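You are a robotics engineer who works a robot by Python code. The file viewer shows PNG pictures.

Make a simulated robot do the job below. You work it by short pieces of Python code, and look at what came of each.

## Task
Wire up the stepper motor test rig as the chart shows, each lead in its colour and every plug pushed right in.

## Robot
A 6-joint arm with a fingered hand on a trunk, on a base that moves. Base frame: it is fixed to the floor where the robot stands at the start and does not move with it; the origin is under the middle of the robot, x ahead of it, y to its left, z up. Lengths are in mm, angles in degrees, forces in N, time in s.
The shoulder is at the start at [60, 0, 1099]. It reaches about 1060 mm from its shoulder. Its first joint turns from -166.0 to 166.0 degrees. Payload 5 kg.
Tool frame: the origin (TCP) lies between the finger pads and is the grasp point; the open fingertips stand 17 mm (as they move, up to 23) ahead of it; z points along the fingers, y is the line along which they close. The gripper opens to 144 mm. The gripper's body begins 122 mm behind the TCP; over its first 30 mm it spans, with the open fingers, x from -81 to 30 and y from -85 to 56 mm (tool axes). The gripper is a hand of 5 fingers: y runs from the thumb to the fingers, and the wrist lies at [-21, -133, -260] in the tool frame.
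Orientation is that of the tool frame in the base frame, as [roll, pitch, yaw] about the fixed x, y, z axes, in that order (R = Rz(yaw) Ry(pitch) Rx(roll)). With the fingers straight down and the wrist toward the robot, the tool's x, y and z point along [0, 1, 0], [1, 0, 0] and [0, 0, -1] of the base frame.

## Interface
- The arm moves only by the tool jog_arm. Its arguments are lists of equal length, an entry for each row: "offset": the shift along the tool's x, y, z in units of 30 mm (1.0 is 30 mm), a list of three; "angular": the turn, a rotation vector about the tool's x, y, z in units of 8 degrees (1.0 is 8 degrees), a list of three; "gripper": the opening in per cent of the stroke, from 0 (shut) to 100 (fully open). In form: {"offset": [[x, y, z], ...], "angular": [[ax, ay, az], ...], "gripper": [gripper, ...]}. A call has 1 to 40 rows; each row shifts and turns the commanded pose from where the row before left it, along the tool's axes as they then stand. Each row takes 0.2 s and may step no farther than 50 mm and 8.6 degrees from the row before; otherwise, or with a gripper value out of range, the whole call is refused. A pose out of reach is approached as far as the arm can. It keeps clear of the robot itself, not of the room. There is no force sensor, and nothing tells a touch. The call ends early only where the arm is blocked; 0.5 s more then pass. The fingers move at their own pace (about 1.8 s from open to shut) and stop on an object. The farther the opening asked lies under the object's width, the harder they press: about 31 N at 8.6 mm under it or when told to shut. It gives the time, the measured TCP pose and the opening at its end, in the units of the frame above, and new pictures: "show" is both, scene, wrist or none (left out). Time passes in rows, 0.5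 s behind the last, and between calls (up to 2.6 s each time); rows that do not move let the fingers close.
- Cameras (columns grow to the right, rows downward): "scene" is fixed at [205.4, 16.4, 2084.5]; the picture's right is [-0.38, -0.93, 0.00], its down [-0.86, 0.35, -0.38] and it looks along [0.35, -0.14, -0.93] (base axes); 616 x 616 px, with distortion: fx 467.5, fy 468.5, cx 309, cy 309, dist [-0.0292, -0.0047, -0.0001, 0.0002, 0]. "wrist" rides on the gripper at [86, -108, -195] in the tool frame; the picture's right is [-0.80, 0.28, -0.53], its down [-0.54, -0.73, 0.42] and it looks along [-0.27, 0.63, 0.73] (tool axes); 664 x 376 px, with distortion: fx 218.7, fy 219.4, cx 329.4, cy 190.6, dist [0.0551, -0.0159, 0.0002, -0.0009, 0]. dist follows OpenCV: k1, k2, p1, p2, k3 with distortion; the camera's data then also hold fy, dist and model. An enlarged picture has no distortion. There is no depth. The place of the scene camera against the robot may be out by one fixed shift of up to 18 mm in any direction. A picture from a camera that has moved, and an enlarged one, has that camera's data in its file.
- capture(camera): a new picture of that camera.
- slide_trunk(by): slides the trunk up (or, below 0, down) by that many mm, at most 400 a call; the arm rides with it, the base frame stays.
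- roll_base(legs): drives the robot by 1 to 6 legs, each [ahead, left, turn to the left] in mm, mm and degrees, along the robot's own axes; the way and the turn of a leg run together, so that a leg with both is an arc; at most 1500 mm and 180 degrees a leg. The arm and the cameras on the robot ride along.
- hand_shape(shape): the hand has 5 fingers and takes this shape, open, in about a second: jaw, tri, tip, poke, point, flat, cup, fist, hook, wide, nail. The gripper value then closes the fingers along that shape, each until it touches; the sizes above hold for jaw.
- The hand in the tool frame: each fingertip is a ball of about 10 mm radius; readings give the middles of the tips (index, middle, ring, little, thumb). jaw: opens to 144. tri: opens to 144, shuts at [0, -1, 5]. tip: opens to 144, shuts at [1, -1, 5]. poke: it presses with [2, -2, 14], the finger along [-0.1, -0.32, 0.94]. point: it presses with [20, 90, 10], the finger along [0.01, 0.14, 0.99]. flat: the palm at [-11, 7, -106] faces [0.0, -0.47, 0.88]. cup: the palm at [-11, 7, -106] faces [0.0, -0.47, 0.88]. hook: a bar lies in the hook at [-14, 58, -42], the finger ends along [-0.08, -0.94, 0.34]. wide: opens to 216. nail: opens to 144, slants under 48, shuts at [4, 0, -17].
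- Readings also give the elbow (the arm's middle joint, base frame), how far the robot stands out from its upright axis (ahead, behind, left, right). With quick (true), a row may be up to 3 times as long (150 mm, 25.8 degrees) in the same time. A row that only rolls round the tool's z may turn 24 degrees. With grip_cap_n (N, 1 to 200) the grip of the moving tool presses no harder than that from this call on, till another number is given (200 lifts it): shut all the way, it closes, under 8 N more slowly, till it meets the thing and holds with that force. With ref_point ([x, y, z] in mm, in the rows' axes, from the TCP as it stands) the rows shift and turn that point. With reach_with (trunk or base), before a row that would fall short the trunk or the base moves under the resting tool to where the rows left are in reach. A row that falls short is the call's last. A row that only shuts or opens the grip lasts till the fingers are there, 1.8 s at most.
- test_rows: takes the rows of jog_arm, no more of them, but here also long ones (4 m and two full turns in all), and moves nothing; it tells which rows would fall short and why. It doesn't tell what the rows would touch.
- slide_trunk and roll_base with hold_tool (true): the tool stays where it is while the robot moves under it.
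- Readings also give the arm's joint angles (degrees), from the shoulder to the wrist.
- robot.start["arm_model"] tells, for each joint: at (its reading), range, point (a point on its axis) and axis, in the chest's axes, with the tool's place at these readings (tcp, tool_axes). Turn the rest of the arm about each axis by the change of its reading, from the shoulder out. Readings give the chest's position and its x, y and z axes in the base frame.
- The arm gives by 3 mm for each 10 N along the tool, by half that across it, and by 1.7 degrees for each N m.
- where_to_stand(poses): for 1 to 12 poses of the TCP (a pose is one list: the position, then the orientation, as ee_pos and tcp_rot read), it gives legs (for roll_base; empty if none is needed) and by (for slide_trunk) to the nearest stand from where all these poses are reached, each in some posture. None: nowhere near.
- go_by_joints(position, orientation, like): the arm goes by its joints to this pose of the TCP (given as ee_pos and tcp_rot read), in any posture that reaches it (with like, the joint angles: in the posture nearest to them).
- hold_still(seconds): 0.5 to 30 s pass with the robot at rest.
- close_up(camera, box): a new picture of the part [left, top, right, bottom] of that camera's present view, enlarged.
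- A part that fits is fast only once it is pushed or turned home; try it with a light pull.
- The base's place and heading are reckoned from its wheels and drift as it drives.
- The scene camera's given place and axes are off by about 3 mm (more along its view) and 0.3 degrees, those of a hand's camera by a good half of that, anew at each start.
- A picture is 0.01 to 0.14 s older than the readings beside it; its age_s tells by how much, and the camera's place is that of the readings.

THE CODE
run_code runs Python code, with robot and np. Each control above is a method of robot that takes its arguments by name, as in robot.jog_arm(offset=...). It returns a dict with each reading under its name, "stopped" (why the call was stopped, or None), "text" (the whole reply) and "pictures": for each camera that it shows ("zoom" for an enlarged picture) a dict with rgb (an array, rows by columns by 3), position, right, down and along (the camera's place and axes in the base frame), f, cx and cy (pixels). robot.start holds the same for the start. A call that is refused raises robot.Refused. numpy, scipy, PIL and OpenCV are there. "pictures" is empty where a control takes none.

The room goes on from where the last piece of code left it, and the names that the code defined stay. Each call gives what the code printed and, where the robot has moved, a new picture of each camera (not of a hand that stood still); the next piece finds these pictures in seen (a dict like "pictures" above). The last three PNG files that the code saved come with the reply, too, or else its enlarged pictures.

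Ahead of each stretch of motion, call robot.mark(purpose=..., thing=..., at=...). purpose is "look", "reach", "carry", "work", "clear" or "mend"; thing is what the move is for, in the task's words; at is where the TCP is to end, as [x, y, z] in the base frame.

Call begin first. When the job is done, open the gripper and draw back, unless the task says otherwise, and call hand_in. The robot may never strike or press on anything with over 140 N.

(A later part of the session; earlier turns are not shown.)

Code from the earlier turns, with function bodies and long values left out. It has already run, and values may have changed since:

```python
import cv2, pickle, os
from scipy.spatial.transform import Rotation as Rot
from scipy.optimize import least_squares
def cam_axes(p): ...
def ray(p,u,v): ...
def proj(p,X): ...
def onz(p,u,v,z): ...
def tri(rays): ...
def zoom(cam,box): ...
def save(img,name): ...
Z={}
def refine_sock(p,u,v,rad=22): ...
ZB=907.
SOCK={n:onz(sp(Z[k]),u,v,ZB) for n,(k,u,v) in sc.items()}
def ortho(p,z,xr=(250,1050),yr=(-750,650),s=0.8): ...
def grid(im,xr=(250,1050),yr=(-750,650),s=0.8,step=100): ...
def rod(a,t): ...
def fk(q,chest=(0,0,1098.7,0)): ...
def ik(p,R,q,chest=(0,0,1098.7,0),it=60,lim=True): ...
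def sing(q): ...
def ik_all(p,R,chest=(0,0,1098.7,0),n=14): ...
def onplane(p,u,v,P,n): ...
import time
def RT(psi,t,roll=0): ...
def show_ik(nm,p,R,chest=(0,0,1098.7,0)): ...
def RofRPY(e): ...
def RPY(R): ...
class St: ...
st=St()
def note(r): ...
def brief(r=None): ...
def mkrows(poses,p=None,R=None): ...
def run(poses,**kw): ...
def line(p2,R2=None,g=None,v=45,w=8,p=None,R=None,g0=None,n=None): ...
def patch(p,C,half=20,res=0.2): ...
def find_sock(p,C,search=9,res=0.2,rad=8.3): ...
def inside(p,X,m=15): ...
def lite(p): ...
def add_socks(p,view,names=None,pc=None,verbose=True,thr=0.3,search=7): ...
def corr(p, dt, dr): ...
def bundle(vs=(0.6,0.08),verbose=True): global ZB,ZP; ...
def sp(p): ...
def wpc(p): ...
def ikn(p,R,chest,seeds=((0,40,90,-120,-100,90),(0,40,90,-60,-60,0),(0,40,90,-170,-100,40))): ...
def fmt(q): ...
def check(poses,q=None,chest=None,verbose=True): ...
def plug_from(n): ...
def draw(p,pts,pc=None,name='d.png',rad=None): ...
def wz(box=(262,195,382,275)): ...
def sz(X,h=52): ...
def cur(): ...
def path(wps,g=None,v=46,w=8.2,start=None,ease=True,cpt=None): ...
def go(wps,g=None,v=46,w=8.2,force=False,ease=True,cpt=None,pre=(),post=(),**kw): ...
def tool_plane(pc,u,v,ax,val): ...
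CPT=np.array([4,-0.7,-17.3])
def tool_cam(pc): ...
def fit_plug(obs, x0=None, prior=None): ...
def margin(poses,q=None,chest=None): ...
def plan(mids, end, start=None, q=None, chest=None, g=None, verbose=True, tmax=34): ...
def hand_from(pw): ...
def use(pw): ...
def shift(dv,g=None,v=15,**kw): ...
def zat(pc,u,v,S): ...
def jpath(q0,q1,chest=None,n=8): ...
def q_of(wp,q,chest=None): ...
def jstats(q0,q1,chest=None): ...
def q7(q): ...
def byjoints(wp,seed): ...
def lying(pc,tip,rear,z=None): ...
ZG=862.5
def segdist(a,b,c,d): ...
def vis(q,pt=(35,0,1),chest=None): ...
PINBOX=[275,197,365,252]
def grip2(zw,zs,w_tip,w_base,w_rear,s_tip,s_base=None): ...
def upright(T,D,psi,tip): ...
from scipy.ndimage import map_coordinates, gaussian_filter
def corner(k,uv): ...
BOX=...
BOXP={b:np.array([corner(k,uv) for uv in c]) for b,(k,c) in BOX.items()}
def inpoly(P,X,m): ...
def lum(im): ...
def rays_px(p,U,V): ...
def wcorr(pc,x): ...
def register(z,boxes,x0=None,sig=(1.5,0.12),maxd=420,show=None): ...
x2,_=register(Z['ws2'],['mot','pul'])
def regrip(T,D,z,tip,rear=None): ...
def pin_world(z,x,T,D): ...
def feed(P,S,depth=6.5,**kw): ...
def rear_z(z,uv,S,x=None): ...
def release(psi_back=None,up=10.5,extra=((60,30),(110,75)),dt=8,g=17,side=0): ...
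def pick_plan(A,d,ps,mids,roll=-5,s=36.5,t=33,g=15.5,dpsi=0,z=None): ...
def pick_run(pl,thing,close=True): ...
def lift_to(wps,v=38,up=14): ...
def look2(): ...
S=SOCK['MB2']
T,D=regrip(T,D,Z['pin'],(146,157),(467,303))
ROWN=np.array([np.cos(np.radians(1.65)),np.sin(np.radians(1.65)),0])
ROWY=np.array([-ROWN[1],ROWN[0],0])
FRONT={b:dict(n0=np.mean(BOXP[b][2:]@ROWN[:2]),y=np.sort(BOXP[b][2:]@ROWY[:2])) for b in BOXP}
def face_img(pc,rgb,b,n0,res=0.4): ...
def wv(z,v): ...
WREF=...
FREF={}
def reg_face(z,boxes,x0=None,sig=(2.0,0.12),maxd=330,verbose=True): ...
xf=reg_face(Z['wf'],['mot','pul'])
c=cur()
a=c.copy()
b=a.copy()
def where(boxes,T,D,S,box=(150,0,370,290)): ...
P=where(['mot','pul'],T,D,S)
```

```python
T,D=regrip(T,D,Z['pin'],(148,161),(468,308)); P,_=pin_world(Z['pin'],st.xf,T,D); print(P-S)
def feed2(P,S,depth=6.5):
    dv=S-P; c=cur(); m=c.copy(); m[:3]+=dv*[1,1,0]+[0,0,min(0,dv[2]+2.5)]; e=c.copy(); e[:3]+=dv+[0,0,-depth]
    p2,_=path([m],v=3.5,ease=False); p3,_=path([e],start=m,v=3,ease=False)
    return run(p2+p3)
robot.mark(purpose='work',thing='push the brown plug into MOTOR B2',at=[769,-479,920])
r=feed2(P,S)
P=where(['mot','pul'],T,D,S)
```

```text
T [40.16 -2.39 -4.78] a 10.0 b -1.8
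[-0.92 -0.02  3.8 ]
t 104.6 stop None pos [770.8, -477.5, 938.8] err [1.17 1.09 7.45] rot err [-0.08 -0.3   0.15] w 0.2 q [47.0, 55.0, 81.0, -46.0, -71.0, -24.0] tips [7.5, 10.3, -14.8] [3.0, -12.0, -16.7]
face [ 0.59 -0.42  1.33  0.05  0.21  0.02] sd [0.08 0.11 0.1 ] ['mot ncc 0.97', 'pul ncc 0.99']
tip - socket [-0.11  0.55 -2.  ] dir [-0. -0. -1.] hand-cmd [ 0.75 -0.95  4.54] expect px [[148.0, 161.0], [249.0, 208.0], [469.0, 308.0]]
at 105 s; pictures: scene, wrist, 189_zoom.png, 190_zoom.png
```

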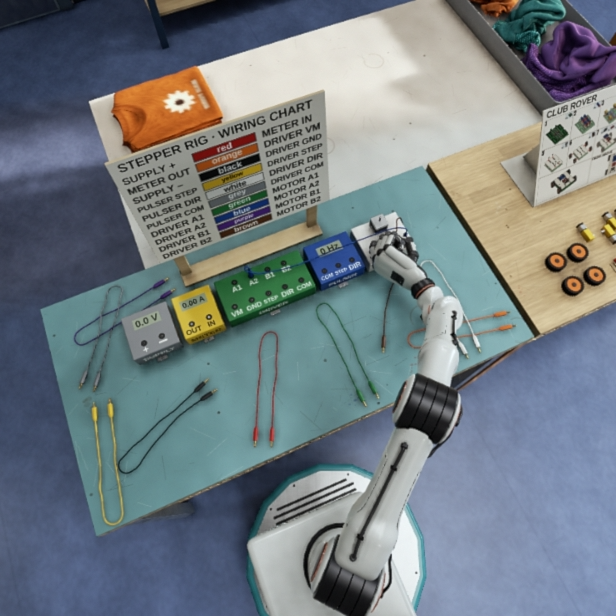

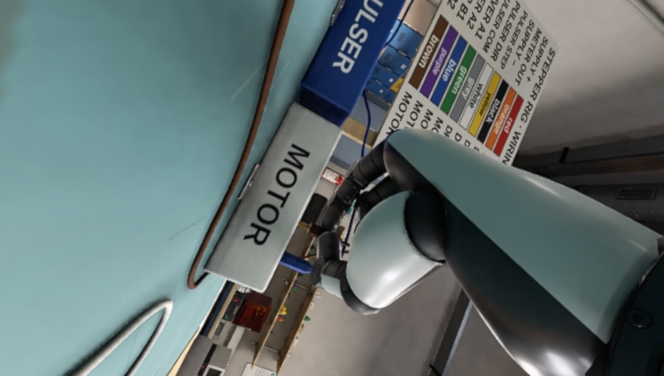

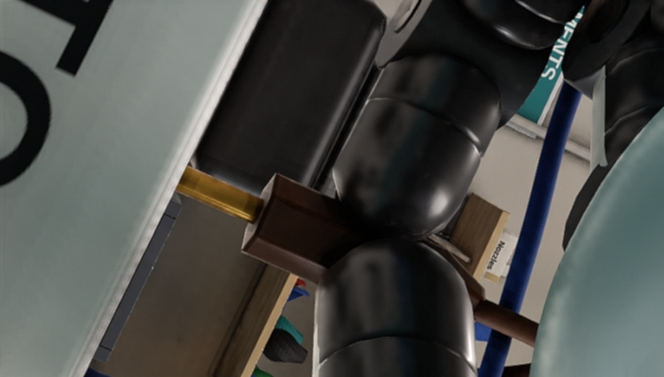

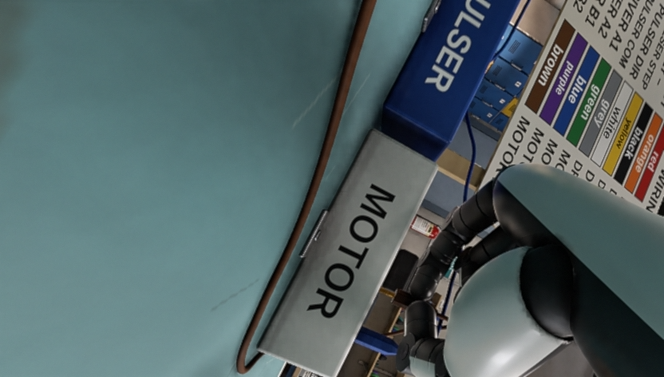

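```python
def crop(z,c,h=70,k=5,gam=0.6):
    a=z['rgb'][max(0,c[1]-h):c[1]+h,c[0]-h:c[0]+h].astype(float); a=255*(a/255)**gam
    return cv2.resize(a.astype(np.uint8),None,fx=k,fy=k,interpolation=cv2.INTER_CUBIC)
save(np.hstack([crop(Z['pin'],(258,215),55,6),crop(Z['pin0'],(250,208),55,6)]),'d1.png'); print(Z['pin']['f'])
Z['hs']=sz(cur()[:3],52)
save(cv2.resize(Z['hs']['rgb'][200:420,200:420],None,fx=3,fy=3,interpolation=cv2.INTER_CUBIC),'d2.png')
```

```text
1508.4
at 105 s; pictures: d1.png, d2.png
```

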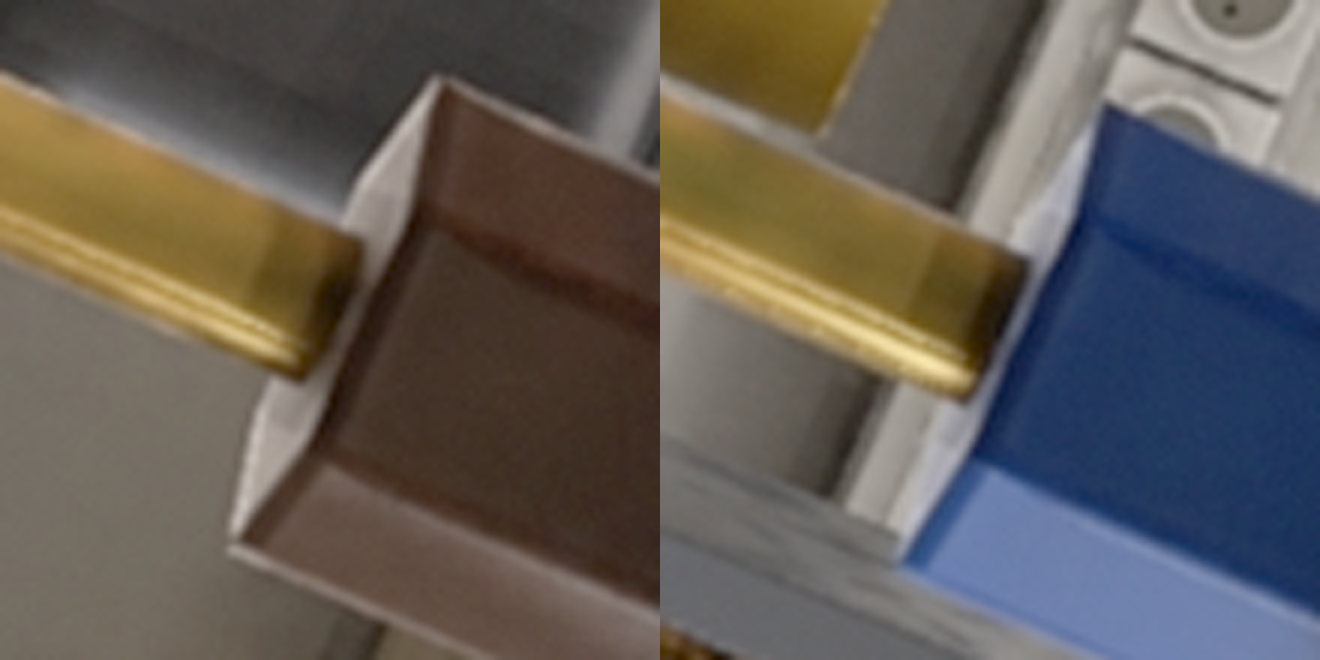

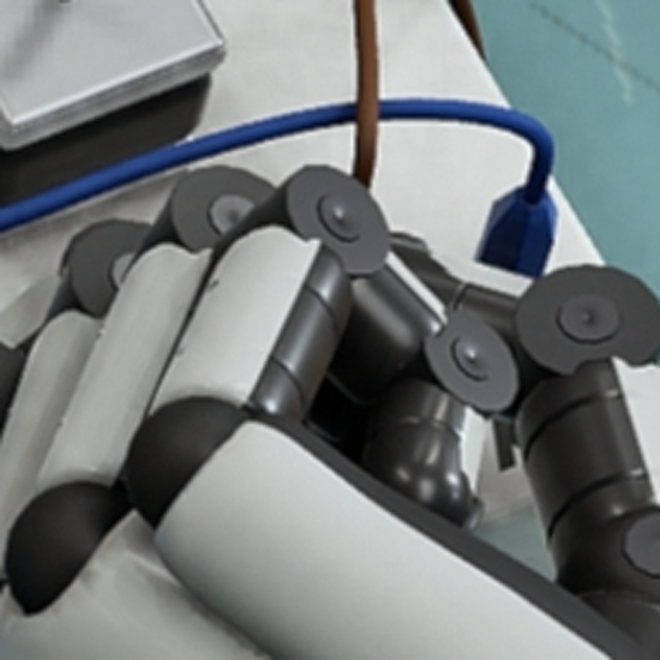

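```python
robot.mark(purpose='mend',thing='brown plug onto MOTOR B2',at=[767,-479,933])
c=cur(); a=c.copy(); a[2]+=8.5; b=a.copy(); b[:3]+=[-2.5,-0.2,0]; e=b.copy(); e[2]-=8.5
p1,_=path([a],v=5,ease=False); p2,_=path([b],start=a,ease=False); p3,_=path([e],start=b,v=3,ease=False)
r=run(p1+p2+[p2[-1]]+p3)
P=where(['mot','pul'],T,D,S)
```

```text
t 106.7 stop None pos [767.9, -480.1, 931.8] err [ 0.77 -1.31  0.45] rot err [ 0.1  -0.05 -0.04] w 0.2 q [48.0, 55.0, 82.0, -46.0, -71.0, -24.0] tips [5.0, 9.9, -15.1] [2.0, -12.1, -17.3]
face [ 0.48 -0.79  1.92  0.1   0.24  0.02] sd [0.08 0.1  0.1 ] ['mot ncc 0.97', 'pul ncc 0.99']
tip - socket [-4.36  0.34 -6.21] dir [-0. -0. -1.] hand-cmd [-0.78 -0.61 -0.17] expect px [[148.0, 161.0], [249.0, 208.0], [469.0, 308.0]]
at 107 s; pictures: scene, wrist, 194_zoom.png, 195_zoom.png
```

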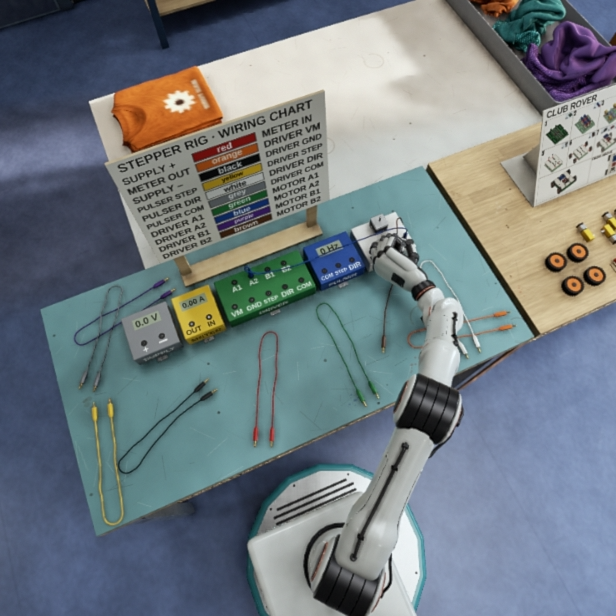

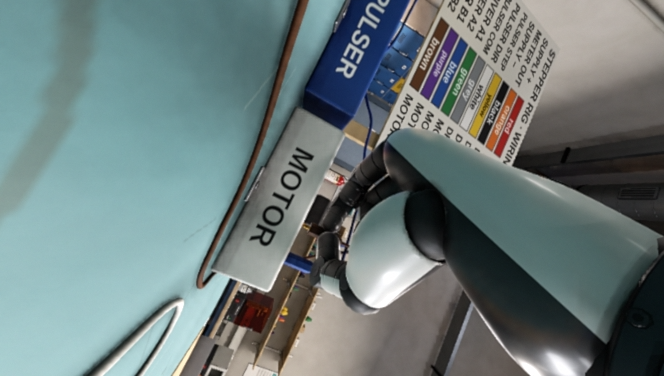

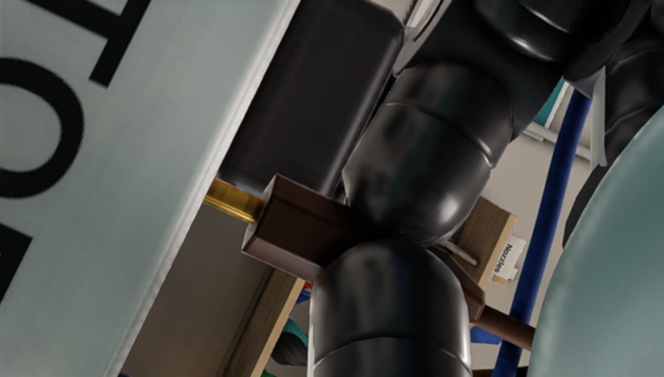

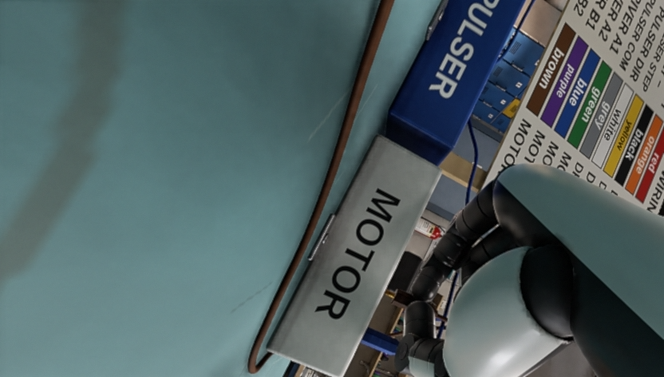

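```python
robot.mark(purpose='work',thing='push the brown plug into MOTOR B2',at=[767,-479,920])
def push(dz,dxy=(0,0),dt=0):
    c=cur(); m=c.copy(); m[:2]+=dxy; m[2]-=5; e=m.copy(); e[2]=c[2]-dz; e[4]+=dt; m2=e.copy(); m2[2]=c[2]-dz*0.65
    return go([m,m2,e],v=3.5,w=2.5,ease=False)
r=push(22,(0.3,0),5.5)
P=where(['mot','pul'],T,D,S); print('cam',wpc(Z['pin'])['position']+st.xf[:3])
```

```text
t 108.3 stop None pos [767.4, -478.8, 916.1] err [-0.06 -0.04  8.46] rot err [-0.2  -0.26 -0.01] w 0.2 q [47.0, 56.0, 80.0, -52.0, -67.0, -19.0] tips [5.2, 11.2, -14.9] [0.0, -12.1, -16.9]
face [ 0.58 -1.56  1.85  0.2   0.28 -0.01] sd [0.08 0.1  0.1 ] ['mot ncc 0.97', 'pul ncc 0.99']
tip - socket [ -5.89   1.84 -20.9 ] dir [-0.08  0.05 -1.  ] hand-cmd [ 0.26 -0.05  7.9 ] expect px [[148.0, 161.0], [249.0, 208.0], [469.0, 308.0]]
cam [ 536.22 -458.8   881.75]
at 108 s; pictures: scene, wrist, 198_zoom.png, 199_zoom.png
```

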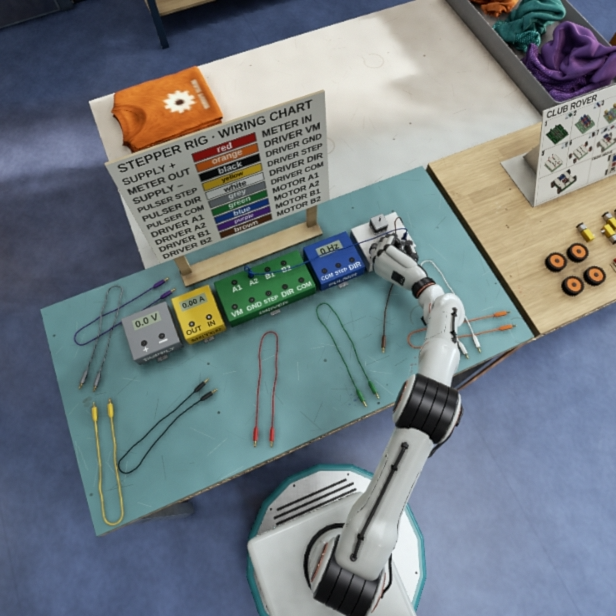

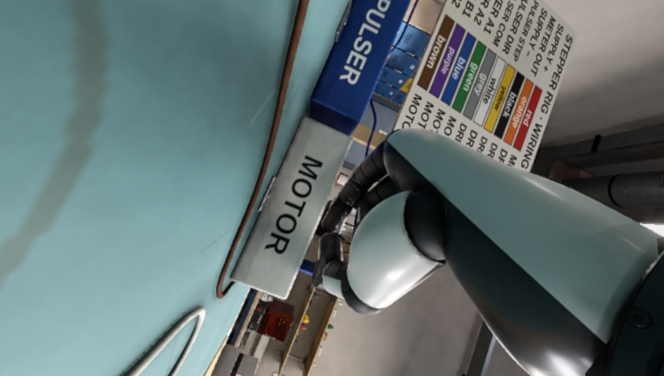

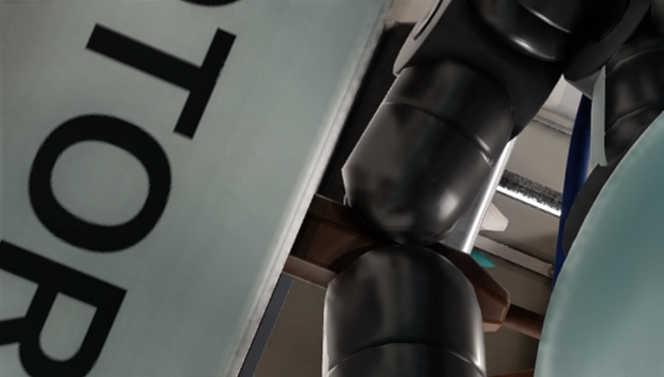

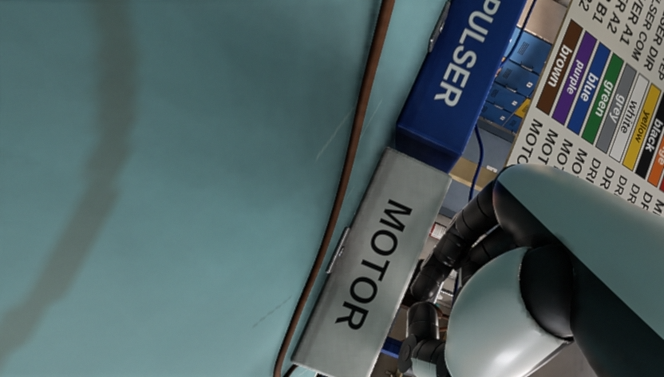

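```python
def seated(uv,S):
    h=rear_z(Z['pin'],uv,S,st.xf); pc=wcorr(wpc(Z['pin']),st.xf)
    p,R=hand_from(Z['pin']); c=wpc(Z['pin'])['position']; Rr=Rot.from_rotvec(np.radians(st.xf[3:])).as_matrix(); pw=c+st.xf[:3]+Rr@(p-c); R=Rr@R
    g=pw+R@CPT; ap=np.r_[S[:2],g[2]]; print('rear above the top %.1f (lateral %.1f)'%(h[2],np.hypot(*h[:2])),'axis pt',R.T@(ap-pw),'range %.1f'%np.linalg.norm(ap-pc['position']))
    return h[2]
h=seated((505,315),S)
if h<36.8:
    robot.mark(purpose='clear',thing='brown plug in MOTOR B2',at=[680,-425,995])
    r=release(up=9)
    Z['a']=zoom('wrist',[225,190,325,270]); Z['s1']=zoom('scene',[280,200,480,420])
```

```text
rear above the top 36.7 (lateral 0.5) axis pt [ 1.78  0.22 -9.06] range 227.9
t 111.0 stop None pos [674.3, -418.9, 987.6] err [ 0.36  1.44 -1.06] rot err [ 0.18 -0.3  -0.17] w 26.0 q [50.0, 32.0, 104.0, -62.0, -63.0, -12.0] tips [3.0, 22.2, -15.5] [2.5, -23.9, -18.1]
at 111 s; pictures: scene, wrist, 202_zoom.png, 203_zoom.png
```

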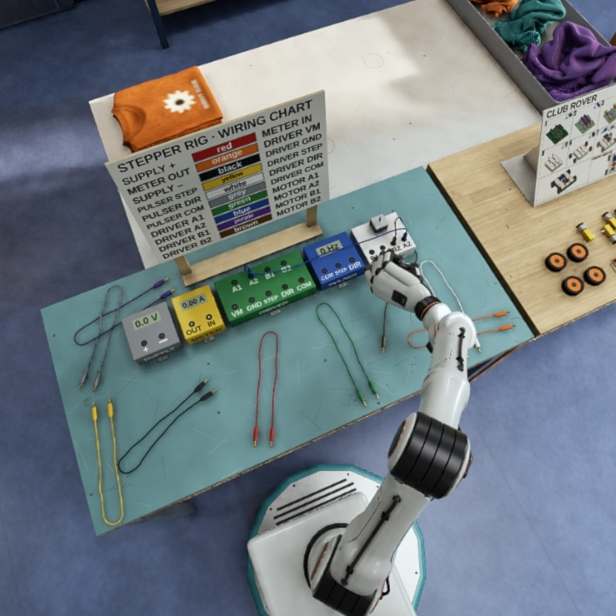

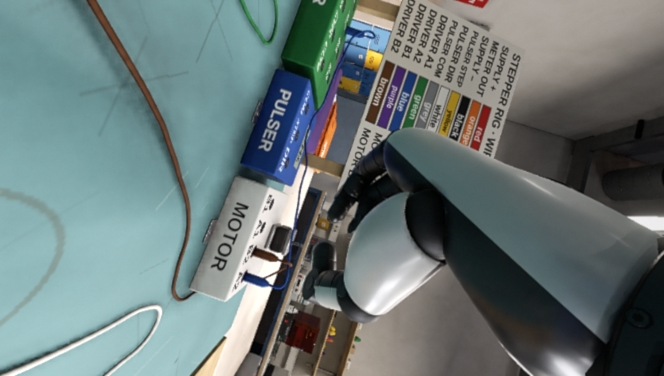

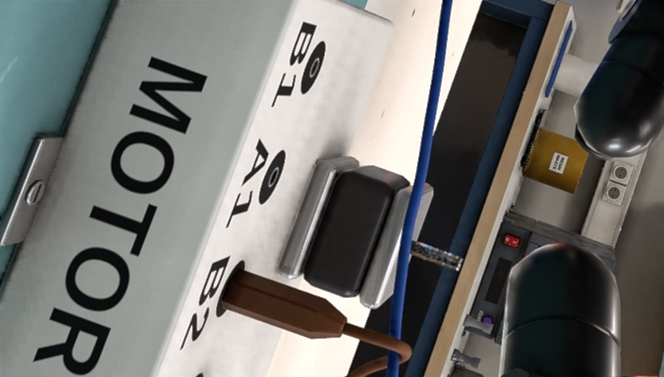

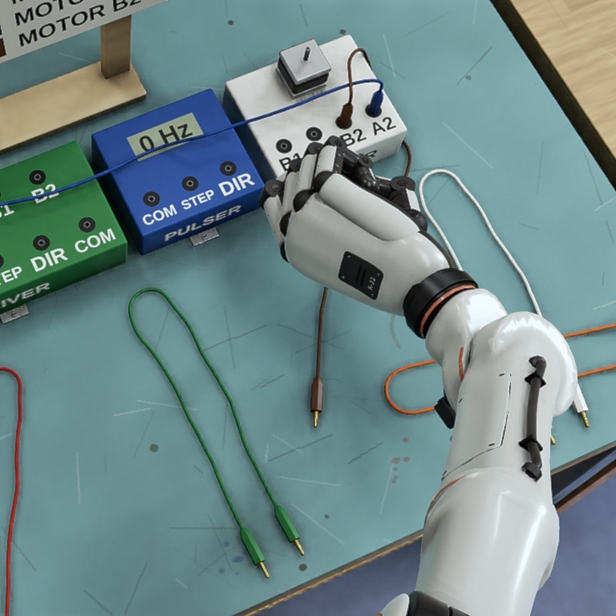

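```python
Z['a']=zoom('wrist',[225,235,305,300]); Z['wf']=zoom('wrist',[150,40,370,320]); xf=reg_face(Z['wf'],['mot','pul'])
pc=wcorr(wpc(Z['a']),xf)
draw(Z['a'],[SOCK[n]+[0,0,z] for n in ('MA2','MB2') for z in (0,36)],pc,'d1.png')
Z['s1']=zoom('scene',[300,320,404,424]); save(Z['s1']['rgb'],'d2.png')
```

```text
face [ 0.37  0.01  0.01  0.08  0.18 -0.03] sd [0.07 0.32 0.09] ['mot ncc 0.99', 'pul ncc 1.00']
at 111 s; pictures: d1.png, d2.png
```

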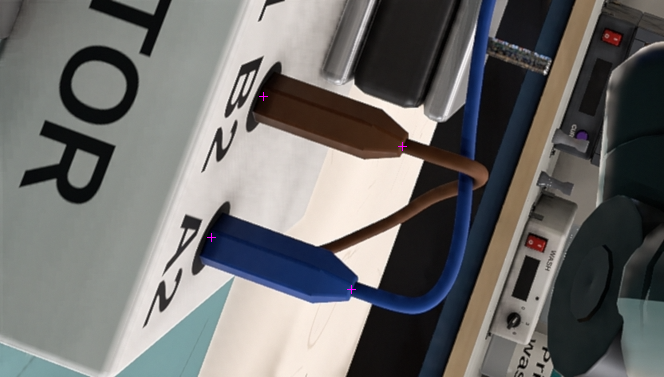

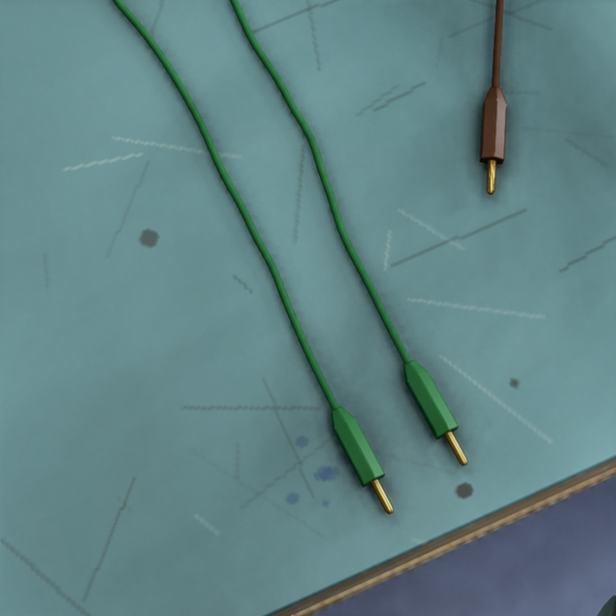

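```python
from scipy.optimize import minimize
RANGE=228.6; HEXR=6.45
def plug_edges(Tt,Dd,spin,o,HEXR=None):
    R_=HEXR or globals()['HEXR']
    F=Tt-16*Dd; v=F-o; v/=np.linalg.norm(v); l=np.cross(Dd,v); l/=np.linalg.norm(l); w=np.cross(Dd,l)
    if w@v>0: w=-w   # toward the camera
    an=np.radians(spin+60*np.arange(6)); V=F+R_*(np.cos(an)[:,None]*l+np.sin(an)[:,None]*w)
    E=[]
    for sg in (1,-1):
        E.append((Tt-2.0*Dd+sg*2*l,Tt-14.5*Dd+sg*2*l,1.6)); E.append((Tt-0.1*Dd+sg*1.0*l,Tt-1.5*Dd+sg*1.95*l,0.35))
    E.append((Tt+0.8*l,Tt-0.8*l,0.5))
    seen_face=Dd@v<0
    if seen_face: E.append((F+1.7*l+0.9*w,F-1.7*l+0.9*w,0.15))
    for i in range(6):
        a,b=V[i],V[(i+1)%6]; near=((a+b)/2-F)@w>0
        if near: E.append((a,b,0.8*np.linalg.norm(np.cross(b-a,v))/R_))
        elif seen_face:
            s=np.linspace(0,1,9)[:,None]; Q=a+(b-a)*s; keep=np.abs((Q-F)@l)>2.4
            if keep.sum()>2 and (keep[0] or keep[-1]):
                idx=np.nonzero(keep)[0]; 
                if np.all(np.diff(idx)==1): E.append((Q[idx[0]],Q[idx[-1]],0.6*np.linalg.norm(np.cross(Q[idx[-1]]-Q[idx[0]],v))/R_))
    lat=(V-F)@l; dep=(V-F)@w
    for i in range(6):
        if i in (lat.argmax(),lat.argmin()): E.append((V[i]-0.7*Dd,V[i]-9.5*Dd,1.0))
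        elif dep[i]>0: E.append((V[i]-0.7*Dd,V[i]-9.5*Dd,0.35))
    Rr=Tt-52*Dd; E.append((Rr+2.4*l,Rr-2.0*l,0.25))
    for sg in (1,-1): E.append((Rr-0.5*Dd+sg*1.75*l,Rr-5*Dd+sg*1.75*l,0.2))
    return E
def plug_pose(c,x):
    # x: tip u, v; image angle; face angle
    o=c['position']; r1=ray(c,x[0],x[1])[1]; r2=ray(c,x[0]+200*np.cos(np.radians(x[2])),x[1]+200*np.sin(np.radians(x[2])))[1]
    n=np.cross(r1,r2); n/=np.linalg.norm(n); v=rod(n,16/228.)@r1; e=np.cross(n,v); g=np.radians(x[3]); Dd=-np.cos(g)*e-np.sin(g)*v
    k=228.
    for _ in range(4):
        Tt=o+k*r1; ap=Tt-((Tt-CPT)@Dd)*Dd; k+=RANGE-np.linalg.norm(ap-o)
    return o+k*r1,Dd
def auto_plug(z,init=None,name='d1.png',gam0=None):
    use(z); c=tool_cam(wpc(z)); o=c['position']
    im=np.sqrt(z['rgb'].astype(np.float32)/255+0.01); GR={}
    for s in (2.0,0.8): GR[s]=[np.stack([gaussian_filter(im[:,:,k],s,order=od) for k in range(3)]) for od in ((0,1),(1,0))]
    tt=np.linspace(0.08,0.92,12)[None,:,None]
    def score(x,s):
        Tt,Dd=plug_pose(c,x); E=plug_edges(Tt,Dd,x[4],o); A=proj(c,[e[0] for e in E]);B=proj(c,[e[1] for e in E]); W=np.array([e[2] for e in E])
        d=B-A; n=np.c_[d[:,1],-d[:,0]]/(np.linalg.norm(d,axis=1)[:,None]+1e-6); Q=A[:,None]+d[:,None]*tt; co=[Q[...,1].ravel(),Q[...,0].ravel()]
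        g=np.stack([(map_coordinates(GR[s][0][k],co,order=1).reshape(Q.shape[:2])*n[:,:1]+map_coordinates(GR[s][1][k],co,order=1).reshape(Q.shape[:2])*n[:,1:]) for k in range(3)])
        m=np.sqrt((g**2).sum(0))*s
        return (np.sqrt(m+1e-4).mean(1)*W).sum()-0.07*W.sum()
    if init is None:
        cand=[(score([u,v,an,6,0],2.0),u,v,an) for u in range(130,182,4) for v in range(140,200,4) for an in (19,22,25,28)]; cand.sort(reverse=True); init=cand[0][1:]
    def opt(x0,s,step):
        x0=np.array(x0,float); return minimize(lambda x:-score(x,s),x0,method='Nelder-Mead',options=dict(initial_simplex=np.vstack([x0,x0+np.diag(step)]),xatol=0.05,fatol=1e-5,maxfev=260))
    b=opt([*init,6,0],2.0,[2,2,1,2,8]).x; res=[]
    for g0 in (gam0 or (-3,2,6,10)):
        for sp0 in (-20,0,20):
            s=opt([*b[:3],g0,sp0],0.8,[1,1,0.5,1.5,6]); res.append((s.fun,s.x))
    res.sort(key=lambda a:a[0]); x=res[0][1]; Tt,Dd=plug_pose(c,x)
    print('plug fit px',x,'others',[(round(-f,2),round(y[3],1)) for f,y in res[:5]],'\n T',Tt,'a %.1f b %.1f'%(np.degrees(np.arctan2(Dd[2],Dd[0])),np.degrees(np.arcsin(Dd[1]))),'grip at %.1f'%((Tt-CPT)@Dd))
    if name:
        k=3; u0,v0=120,125; a=(255*(z['rgb'][v0:v0+165,u0:u0+200]/255.)**0.6).astype(np.uint8); a=cv2.resize(a,None,fx=k,fy=k,interpolation=cv2.INTER_CUBIC)
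        for e in plug_edges(Tt,Dd,x[4],o):
            for f in np.linspace(0,1,5):
                u,v=(proj(c,e[0]+(e[1]-e[0])*f)[0]-[u0,v0]+0.5)*k-0.5; cv2.circle(a,(int(round(u)),int(round(v))),1,(255,0,255),-1)
        save(a,name)
    st.fit=x
    return Tt,Dd
t0=time.time(); auto_plug(Z['pin0']); print(time.time()-t0)
```

```text
plug fit px [151.76 160.75  25.23   5.85  17.16] others [(np.float64(1.84), np.float64(5.9)), (np.float64(1.84), np.float64(6.0)), (np.float64(1.81), np.float64(6.2)), (np.float64(1.81), np.float64(5.9)), (np.float64(1.8), np.float64(5.9))] 
 T [38.67  0.26 -0.58] a 11.7 b -0.3 grip at 37.3
3.1788175106048584
at 111 s; pictures: d1.png
```

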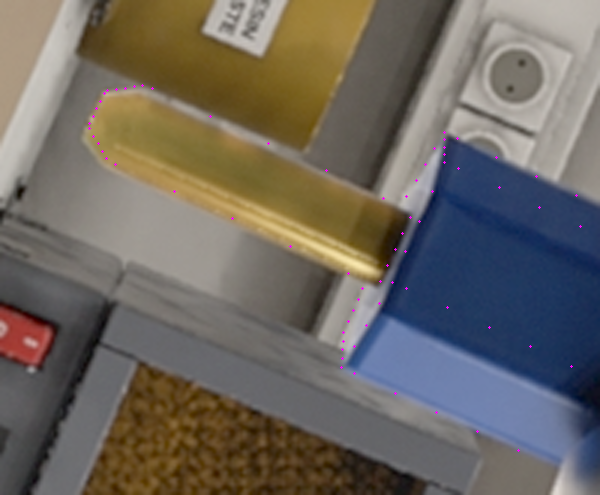

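```python
for HEXR in (5.9,6.0,6.1,6.2,6.3):
    print(HEXR); auto_plug(Z['pin0'],init=(151,163,24),name=None,gam0=(5,))
```

```text
5.9
plug fit px [151.38 161.2   24.54   6.82  -2.15] others [(np.float64(1.89), np.float64(6.8)), (np.float64(1.89), np.float64(6.8)), (np.float64(1.89), np.float64(6.8))] 
 T [38.81 -0.1  -1.06] a 11.2 b -1.3 grip at 37.3
6.0
plug fit px [151.45 160.87  25.06   6.74  -0.49] others [(np.float64(1.92), np.float64(6.7)), (np.float64(1.92), np.float64(6.7)), (np.float64(1.92), np.float64(6.7))] 
 T [38.81 -0.03 -1.03] a 11.0 b -0.8 grip at 37.3
6.1
plug fit px [151.62 160.77  25.21   6.41  -0.3 ] others [(np.float64(1.96), np.float64(6.4)), (np.float64(1.96), np.float64(6.4)), (np.float64(1.96), np.float64(6.6))] 
 T [38.75  0.09 -0.86] a 11.2 b -0.5 grip at 37.3
6.2
plug fit px [151.54 160.73  25.27   6.43   2.93] others [(np.float64(1.97), np.float64(6.4)), (np.float64(1.97), np.float64(6.5)), (np.float64(1.83), np.float64(6.4))] 
 T [38.77  0.08 -0.87] a 11.2 b -0.5 grip at 37.3
6.3
plug fit px [151.71 160.69  25.37   6.07   3.04] others [(np.float64(1.93), np.float64(6.1)), (np.float64(1.87), np.float64(6.0)), (np.float64(1.83), np.float64(6.3))] 
 T [38.7   0.2  -0.69] a 11.4 b -0.2 grip at 37.3
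at 111 s; pictures: none, as the robot has not moved
```

```python
HEXR=6.15
TN=np.array([38.5,0.1,-0.6]); DN=np.array([np.cos(np.radians(11.5)),0,np.sin(np.radians(11.5))])
A,d,ps=lying(sp(Z['s1']),(392.5,513),(337,407))
pl=pick_plan(A,d,ps,[[560,-330,1010],[440,-230,960]],roll=4)
r=pick_run(pl,'green lead, first plug')
```

```text
tip [ 365.65 -211.18  854.5 ] psi 183.3 len 52.8
margin 18.6 rows 14 (1, 1) q end [  33.   41.   91. -132. -112.   99.]
rows 19 ok True maxerr 0.0 min [  33.   23.   91. -134. -112.   -4.] max [ 51.  44. 104. -69. -63.  99.] end [  33.   44.   91. -134. -107.   96.] sing 101 maxstep 13
t 116.6 stop None pos [397.5, -211.4, 849.0] err [ 1.44 -1.51  3.2 ] rot err [-0.36 -0.31  0.12] w 2.6 q [32.0, 44.0, 90.0, -134.0, -108.0, 96.0] tips [6.1, 10.4, -13.5] [3.4, -13.6, -18.8]
at 117 s; pictures: scene, wrist, 209_zoom.png
```

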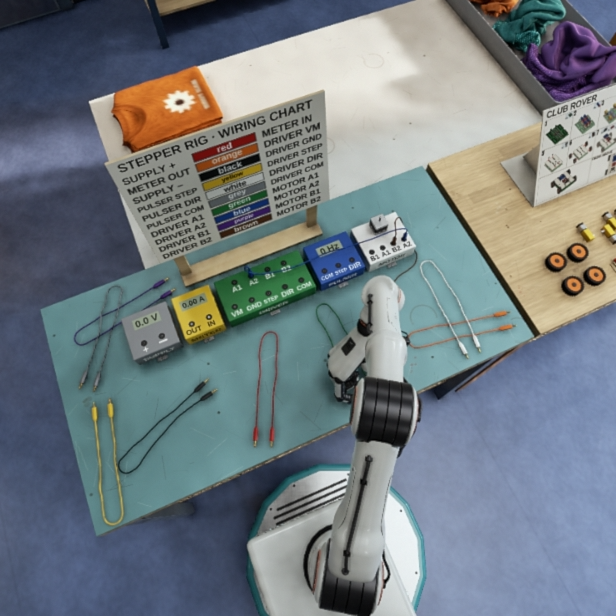

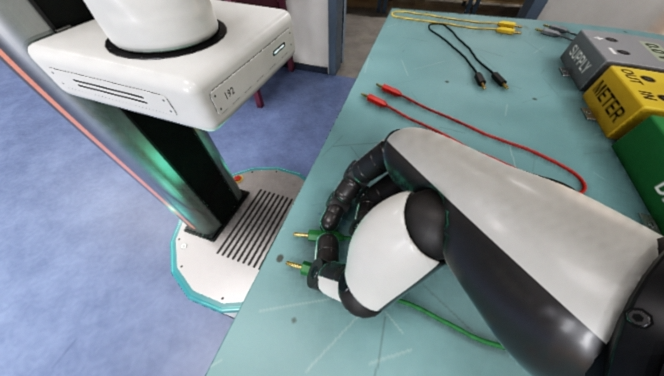

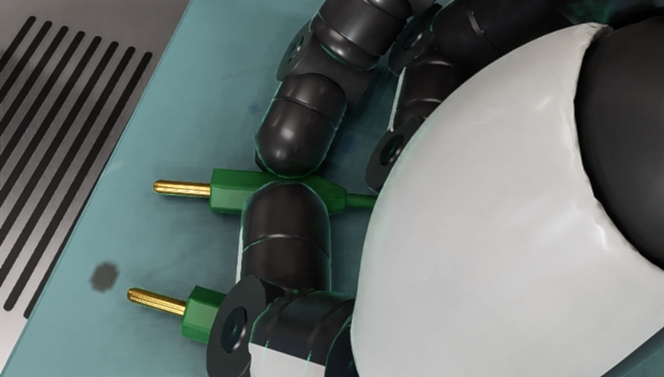

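```python
robot.mark(purpose='carry',thing='green lead, first plug, to DRIVER A1',at=[830,-10,917])
c=cur(); r=lift_to([[c[0]+12,c[1]+5,c[2]+50,c[3],28,2]],v=20)
Z['pin']=zoom('wrist',PINBOX)
```

```text
rows 4 ok True maxerr 0.0 min [  33.   38.   90. -134. -112.   95.] max [  33.   44.   91. -129. -108.   97.] end [  33.   38.   91. -129. -112.   95.] sing 104 maxstep 2
t 118.5 stop None pos [409.6, -205.4, 892.3] err [ 0.09 -1.16 -3.03] rot err [ 0.05  0.22 -0.08] w 2.3 q [33.0, 39.0, 91.0, -129.0, -112.0, 96.0] tips [4.9, 10.2, -14.0] [3.6, -14.6, -16.7]
at 119 s; pictures: scene, wrist, 212_zoom.png
```

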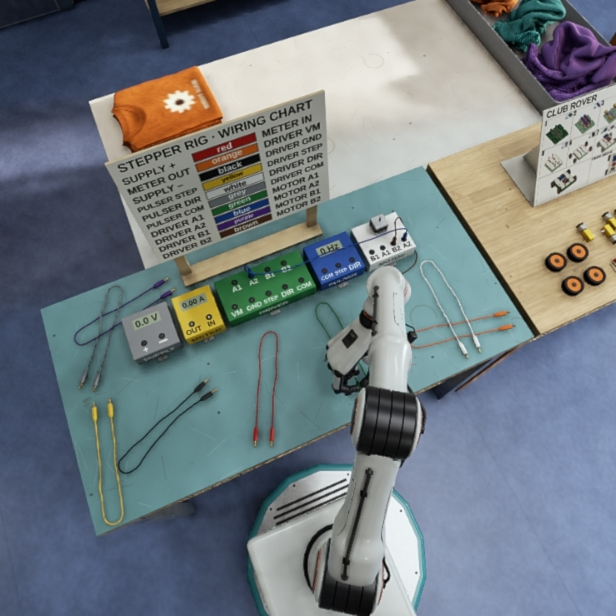

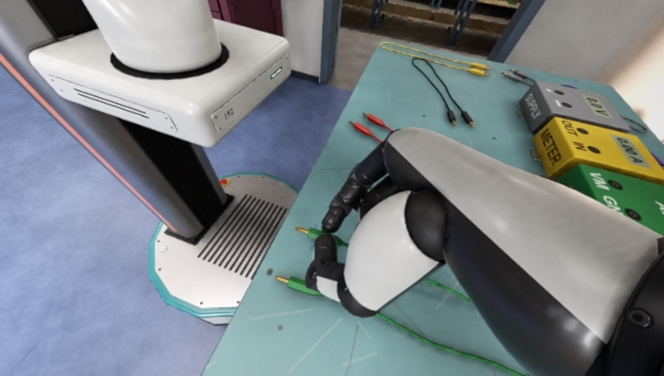

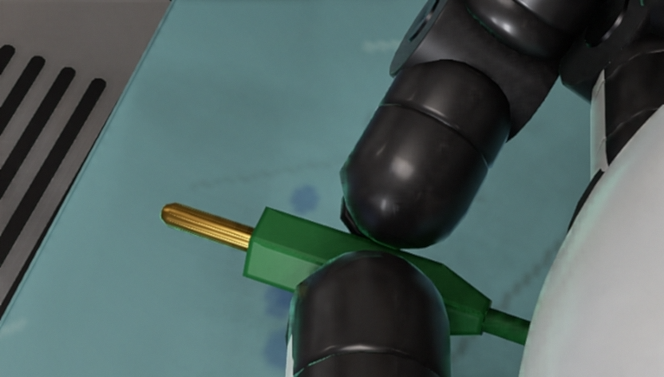

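```python
robot.mark(purpose='mend',thing='grip the green plug anew',at=[415,-180,846])
c=cur()
r=go([[c[0]+3,-183,ZG+22,c[3],32,-1],[c[0]+3,-180,ZG+5,c[3],33,-2]],v=14,post=[15,15])
Z['hw']=wz((280,185,400,285))
```

```text
t 121.2 stop None pos [412.1, -179.1, 850.2] err [ 1.14 -0.03 -0.65] rot err [-0.08  0.12  0.04] w 23.1 q [31.0, 47.0, 88.0, -127.0, -114.0, 98.0] tips [4.2, 23.0, -16.4] [2.9, -23.1, -18.0]
at 121 s; pictures: scene, wrist, 215_zoom.png
```

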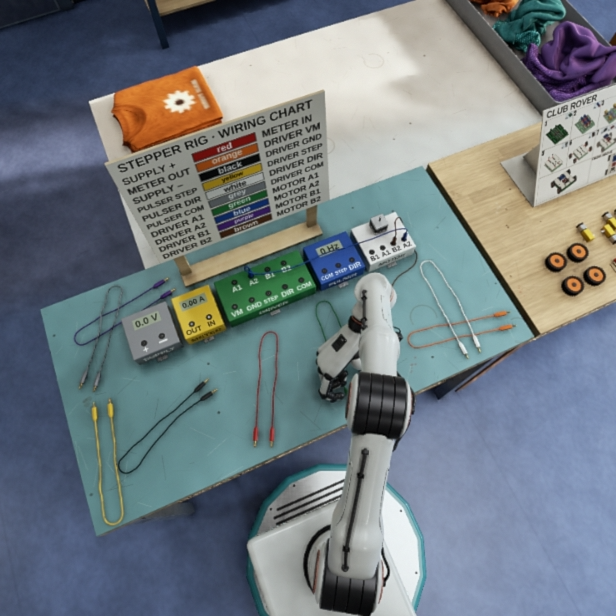

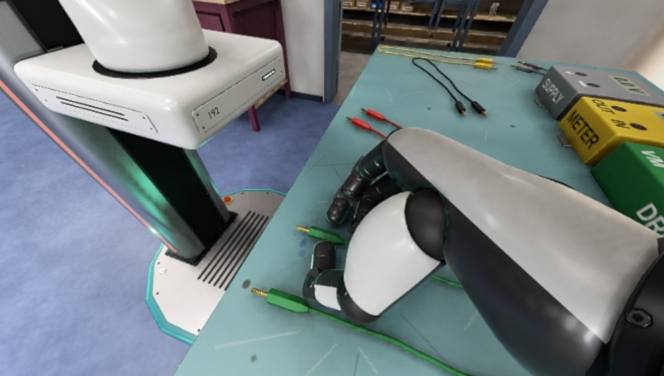

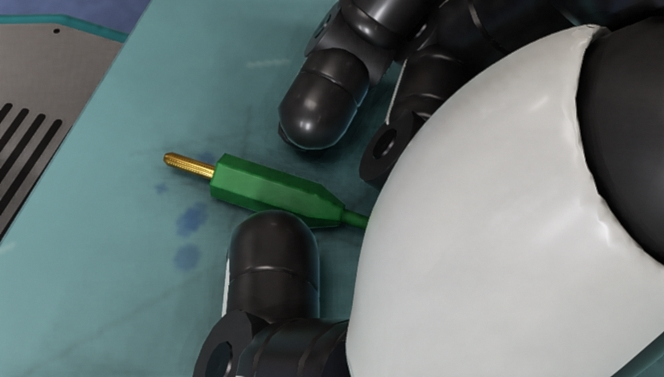

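```python
A,d,ps=lying(wpc(Z['hw']),(164,157),(343,214)); hp,hR=hand_from(Z['hw']); err=hp-st.p; print(err,cur())
G=A-36.5*d-err*[1,1,0]; print(G)
r=go([[G[0],G[1],ZG+3,ps,33,-2],[G[0],G[1],ZG-0.5,ps,33,-2]],v=4,w=6,ease=False,post=[st.g,0])
Z['hw']=wz((280,185,400,285))
```

```text
tip [ 378.96 -179.6   854.5 ] psi 180.7 len 52.8
[ 1.53 -2.25 -0.59] [ 417.09 -180.    867.5   183.31   33.     -2.  ]
[ 413.93 -176.88  854.5 ]
t 123.5 stop None pos [407.5, -175.6, 846.6] err [-0.34  0.08  1.25] rot err [-0.16  0.22  0.27] w 2.0 q [32.0, 46.0, 89.0, -127.0, -112.0, 98.0] tips [5.2, 9.8, -15.1] [4.8, -16.8, -18.0]
at 124 s; pictures: scene, wrist, 218_zoom.png
```

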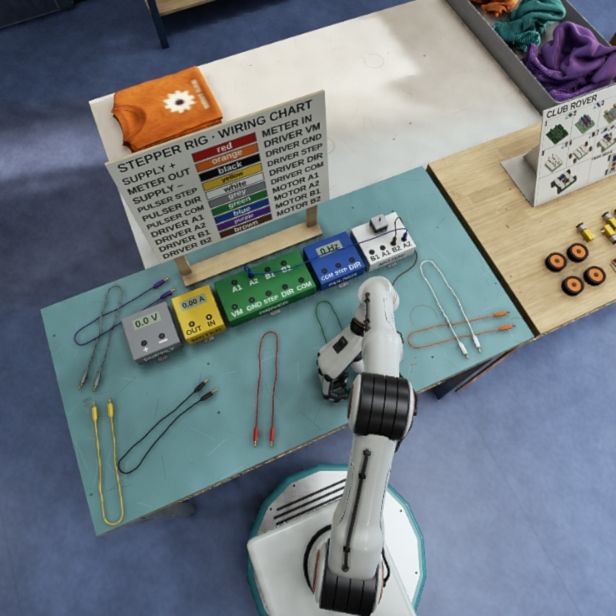

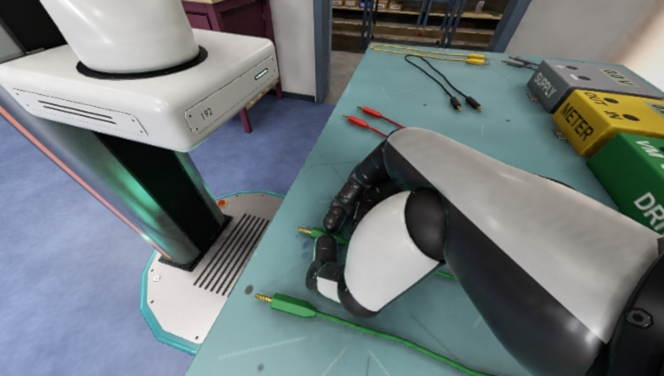

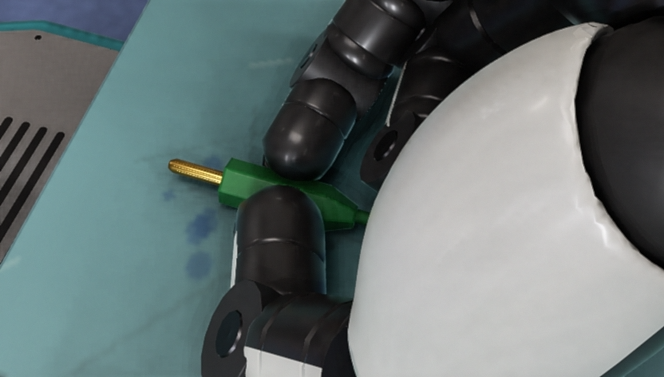

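```python
robot.mark(purpose='carry',thing='green lead, first plug, to DRIVER A1',at=[830,-10,917])
c=cur(); r=lift_to([[c[0]+25,c[1]+12,c[2]+55,c[3]-2,24,0]],v=24)
Z['pin']=zoom('wrist',PINBOX); save(Z['pin']['rgb'],'d2.png'); T,D=auto_plug(Z['pin'])
```

```text
rows 6 ok True maxerr 0.0 min [  31.   36.   90. -126. -113.   95.] max [  32.   46.   94. -124. -108.   99.] end [  31.   36.   94. -124. -108.   95.] sing 103 maxstep 3
t 125.1 stop None pos [436.1, -164.2, 899.5] err [ 0.54 -0.09 -0.07] rot err [-0.09  0.2   0.11] w 0.9 q [31.0, 36.0, 93.0, -124.0, -108.0, 95.0] tips [5.8, 9.8, -15.0] [3.8, -14.8, -17.3]
plug fit px [168.56 195.1   24.03   0.24  -9.55] others [(np.float64(0.77), np.float64(0.2)), (np.float64(0.77), np.float64(0.4)), (np.float64(0.72), np.float64(3.6)), (np.float64(0.72), np.float64(3.6)), (np.float64(0.72), np.float64(3.7))] 
 T [33.18 -1.02  3.33] a 18.2 b 1.9 grip at 34.1
at 125 s; pictures: scene, wrist, d2.png, d1.png
```

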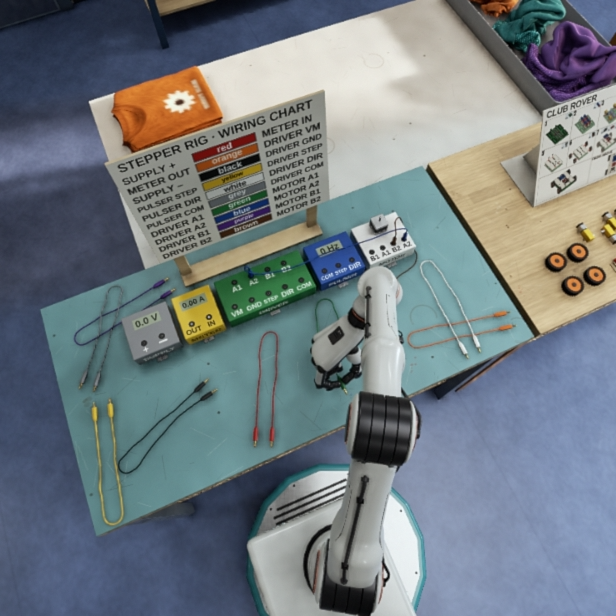

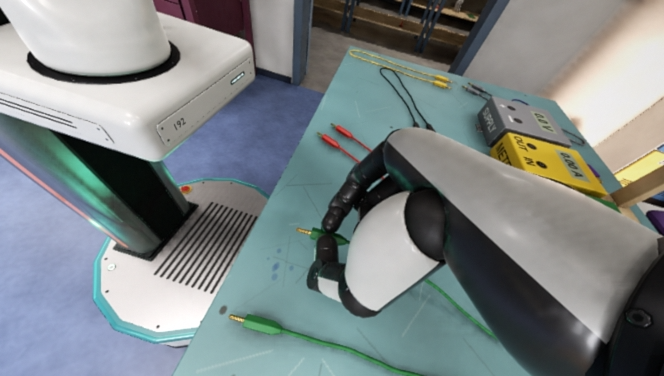

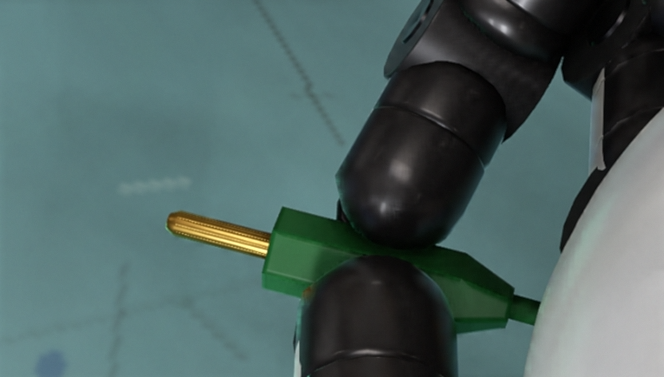

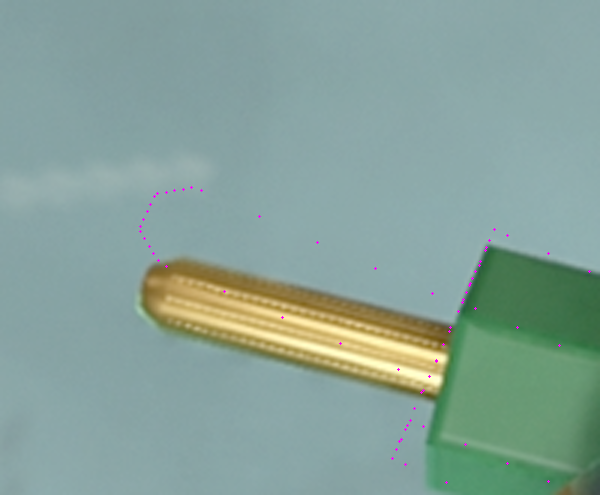

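```python
def gold_init(z):
    im=z['rgb'].astype(np.float32); R_,G_,B_=im[...,0],im[...,1],im[...,2]
    gold=((R_-B_)/(R_+B_+20)>0.3)&(G_>0.55*R_)&(G_<1.02*R_)
    g=gold.astype(np.float32); best=[]
    for an in range(4,36,2):
        d=np.array([np.cos(np.radians(an)),np.sin(np.radians(an))]); n=np.array([-d[1],d[0]])
        k=135; yy,xx=np.mgrid[-k:k+1,-k:k+1]; s=xx*d[0]+yy*d[1]; l=np.abs(xx*n[0]+yy*n[1])
        a=(s>3)&(s<104)&(l<10); b=((s>-14)&(s<100)&(l>16)&(l<26))|((s>-16)&(s<-4)&(l<16))
        sc_=cv2.filter2D(g,-1,(a/a.sum()-b/b.sum()).astype(np.float32))[120:270,115:215]
        i,j=np.unravel_index(sc_.argmax(),sc_.shape); best.append((sc_.max(),j+115,i+120,an))
    best.sort(reverse=True); return best[0]
def fitp(z=None,init=None,**kw):
    z=z or Z['pin']
    if init is None: b=gold_init(z); print('init',np.round(b,2)); init=b[1:]
    return auto_plug(z,init=init,**kw)
T,D=fitp(gam0=(-12,-7,-2,3,8))
```

```text
init [  0.88 166.   219.    14.  ]
plug fit px [167.47 220.35  14.11  -4.6   -7.32] others [(np.float64(2.13), np.float64(-4.6)), (np.float64(2.13), np.float64(-4.6)), (np.float64(2.13), np.float64(-4.6)), (np.float64(2.13), np.float64(-4.6)), (np.float64(2.12), np.float64(-4.7))] 
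 T [30.74 -2.76  6.96] a 27.2 b -4.4 grip at 34.9
at 125 s; pictures: d1.png
```

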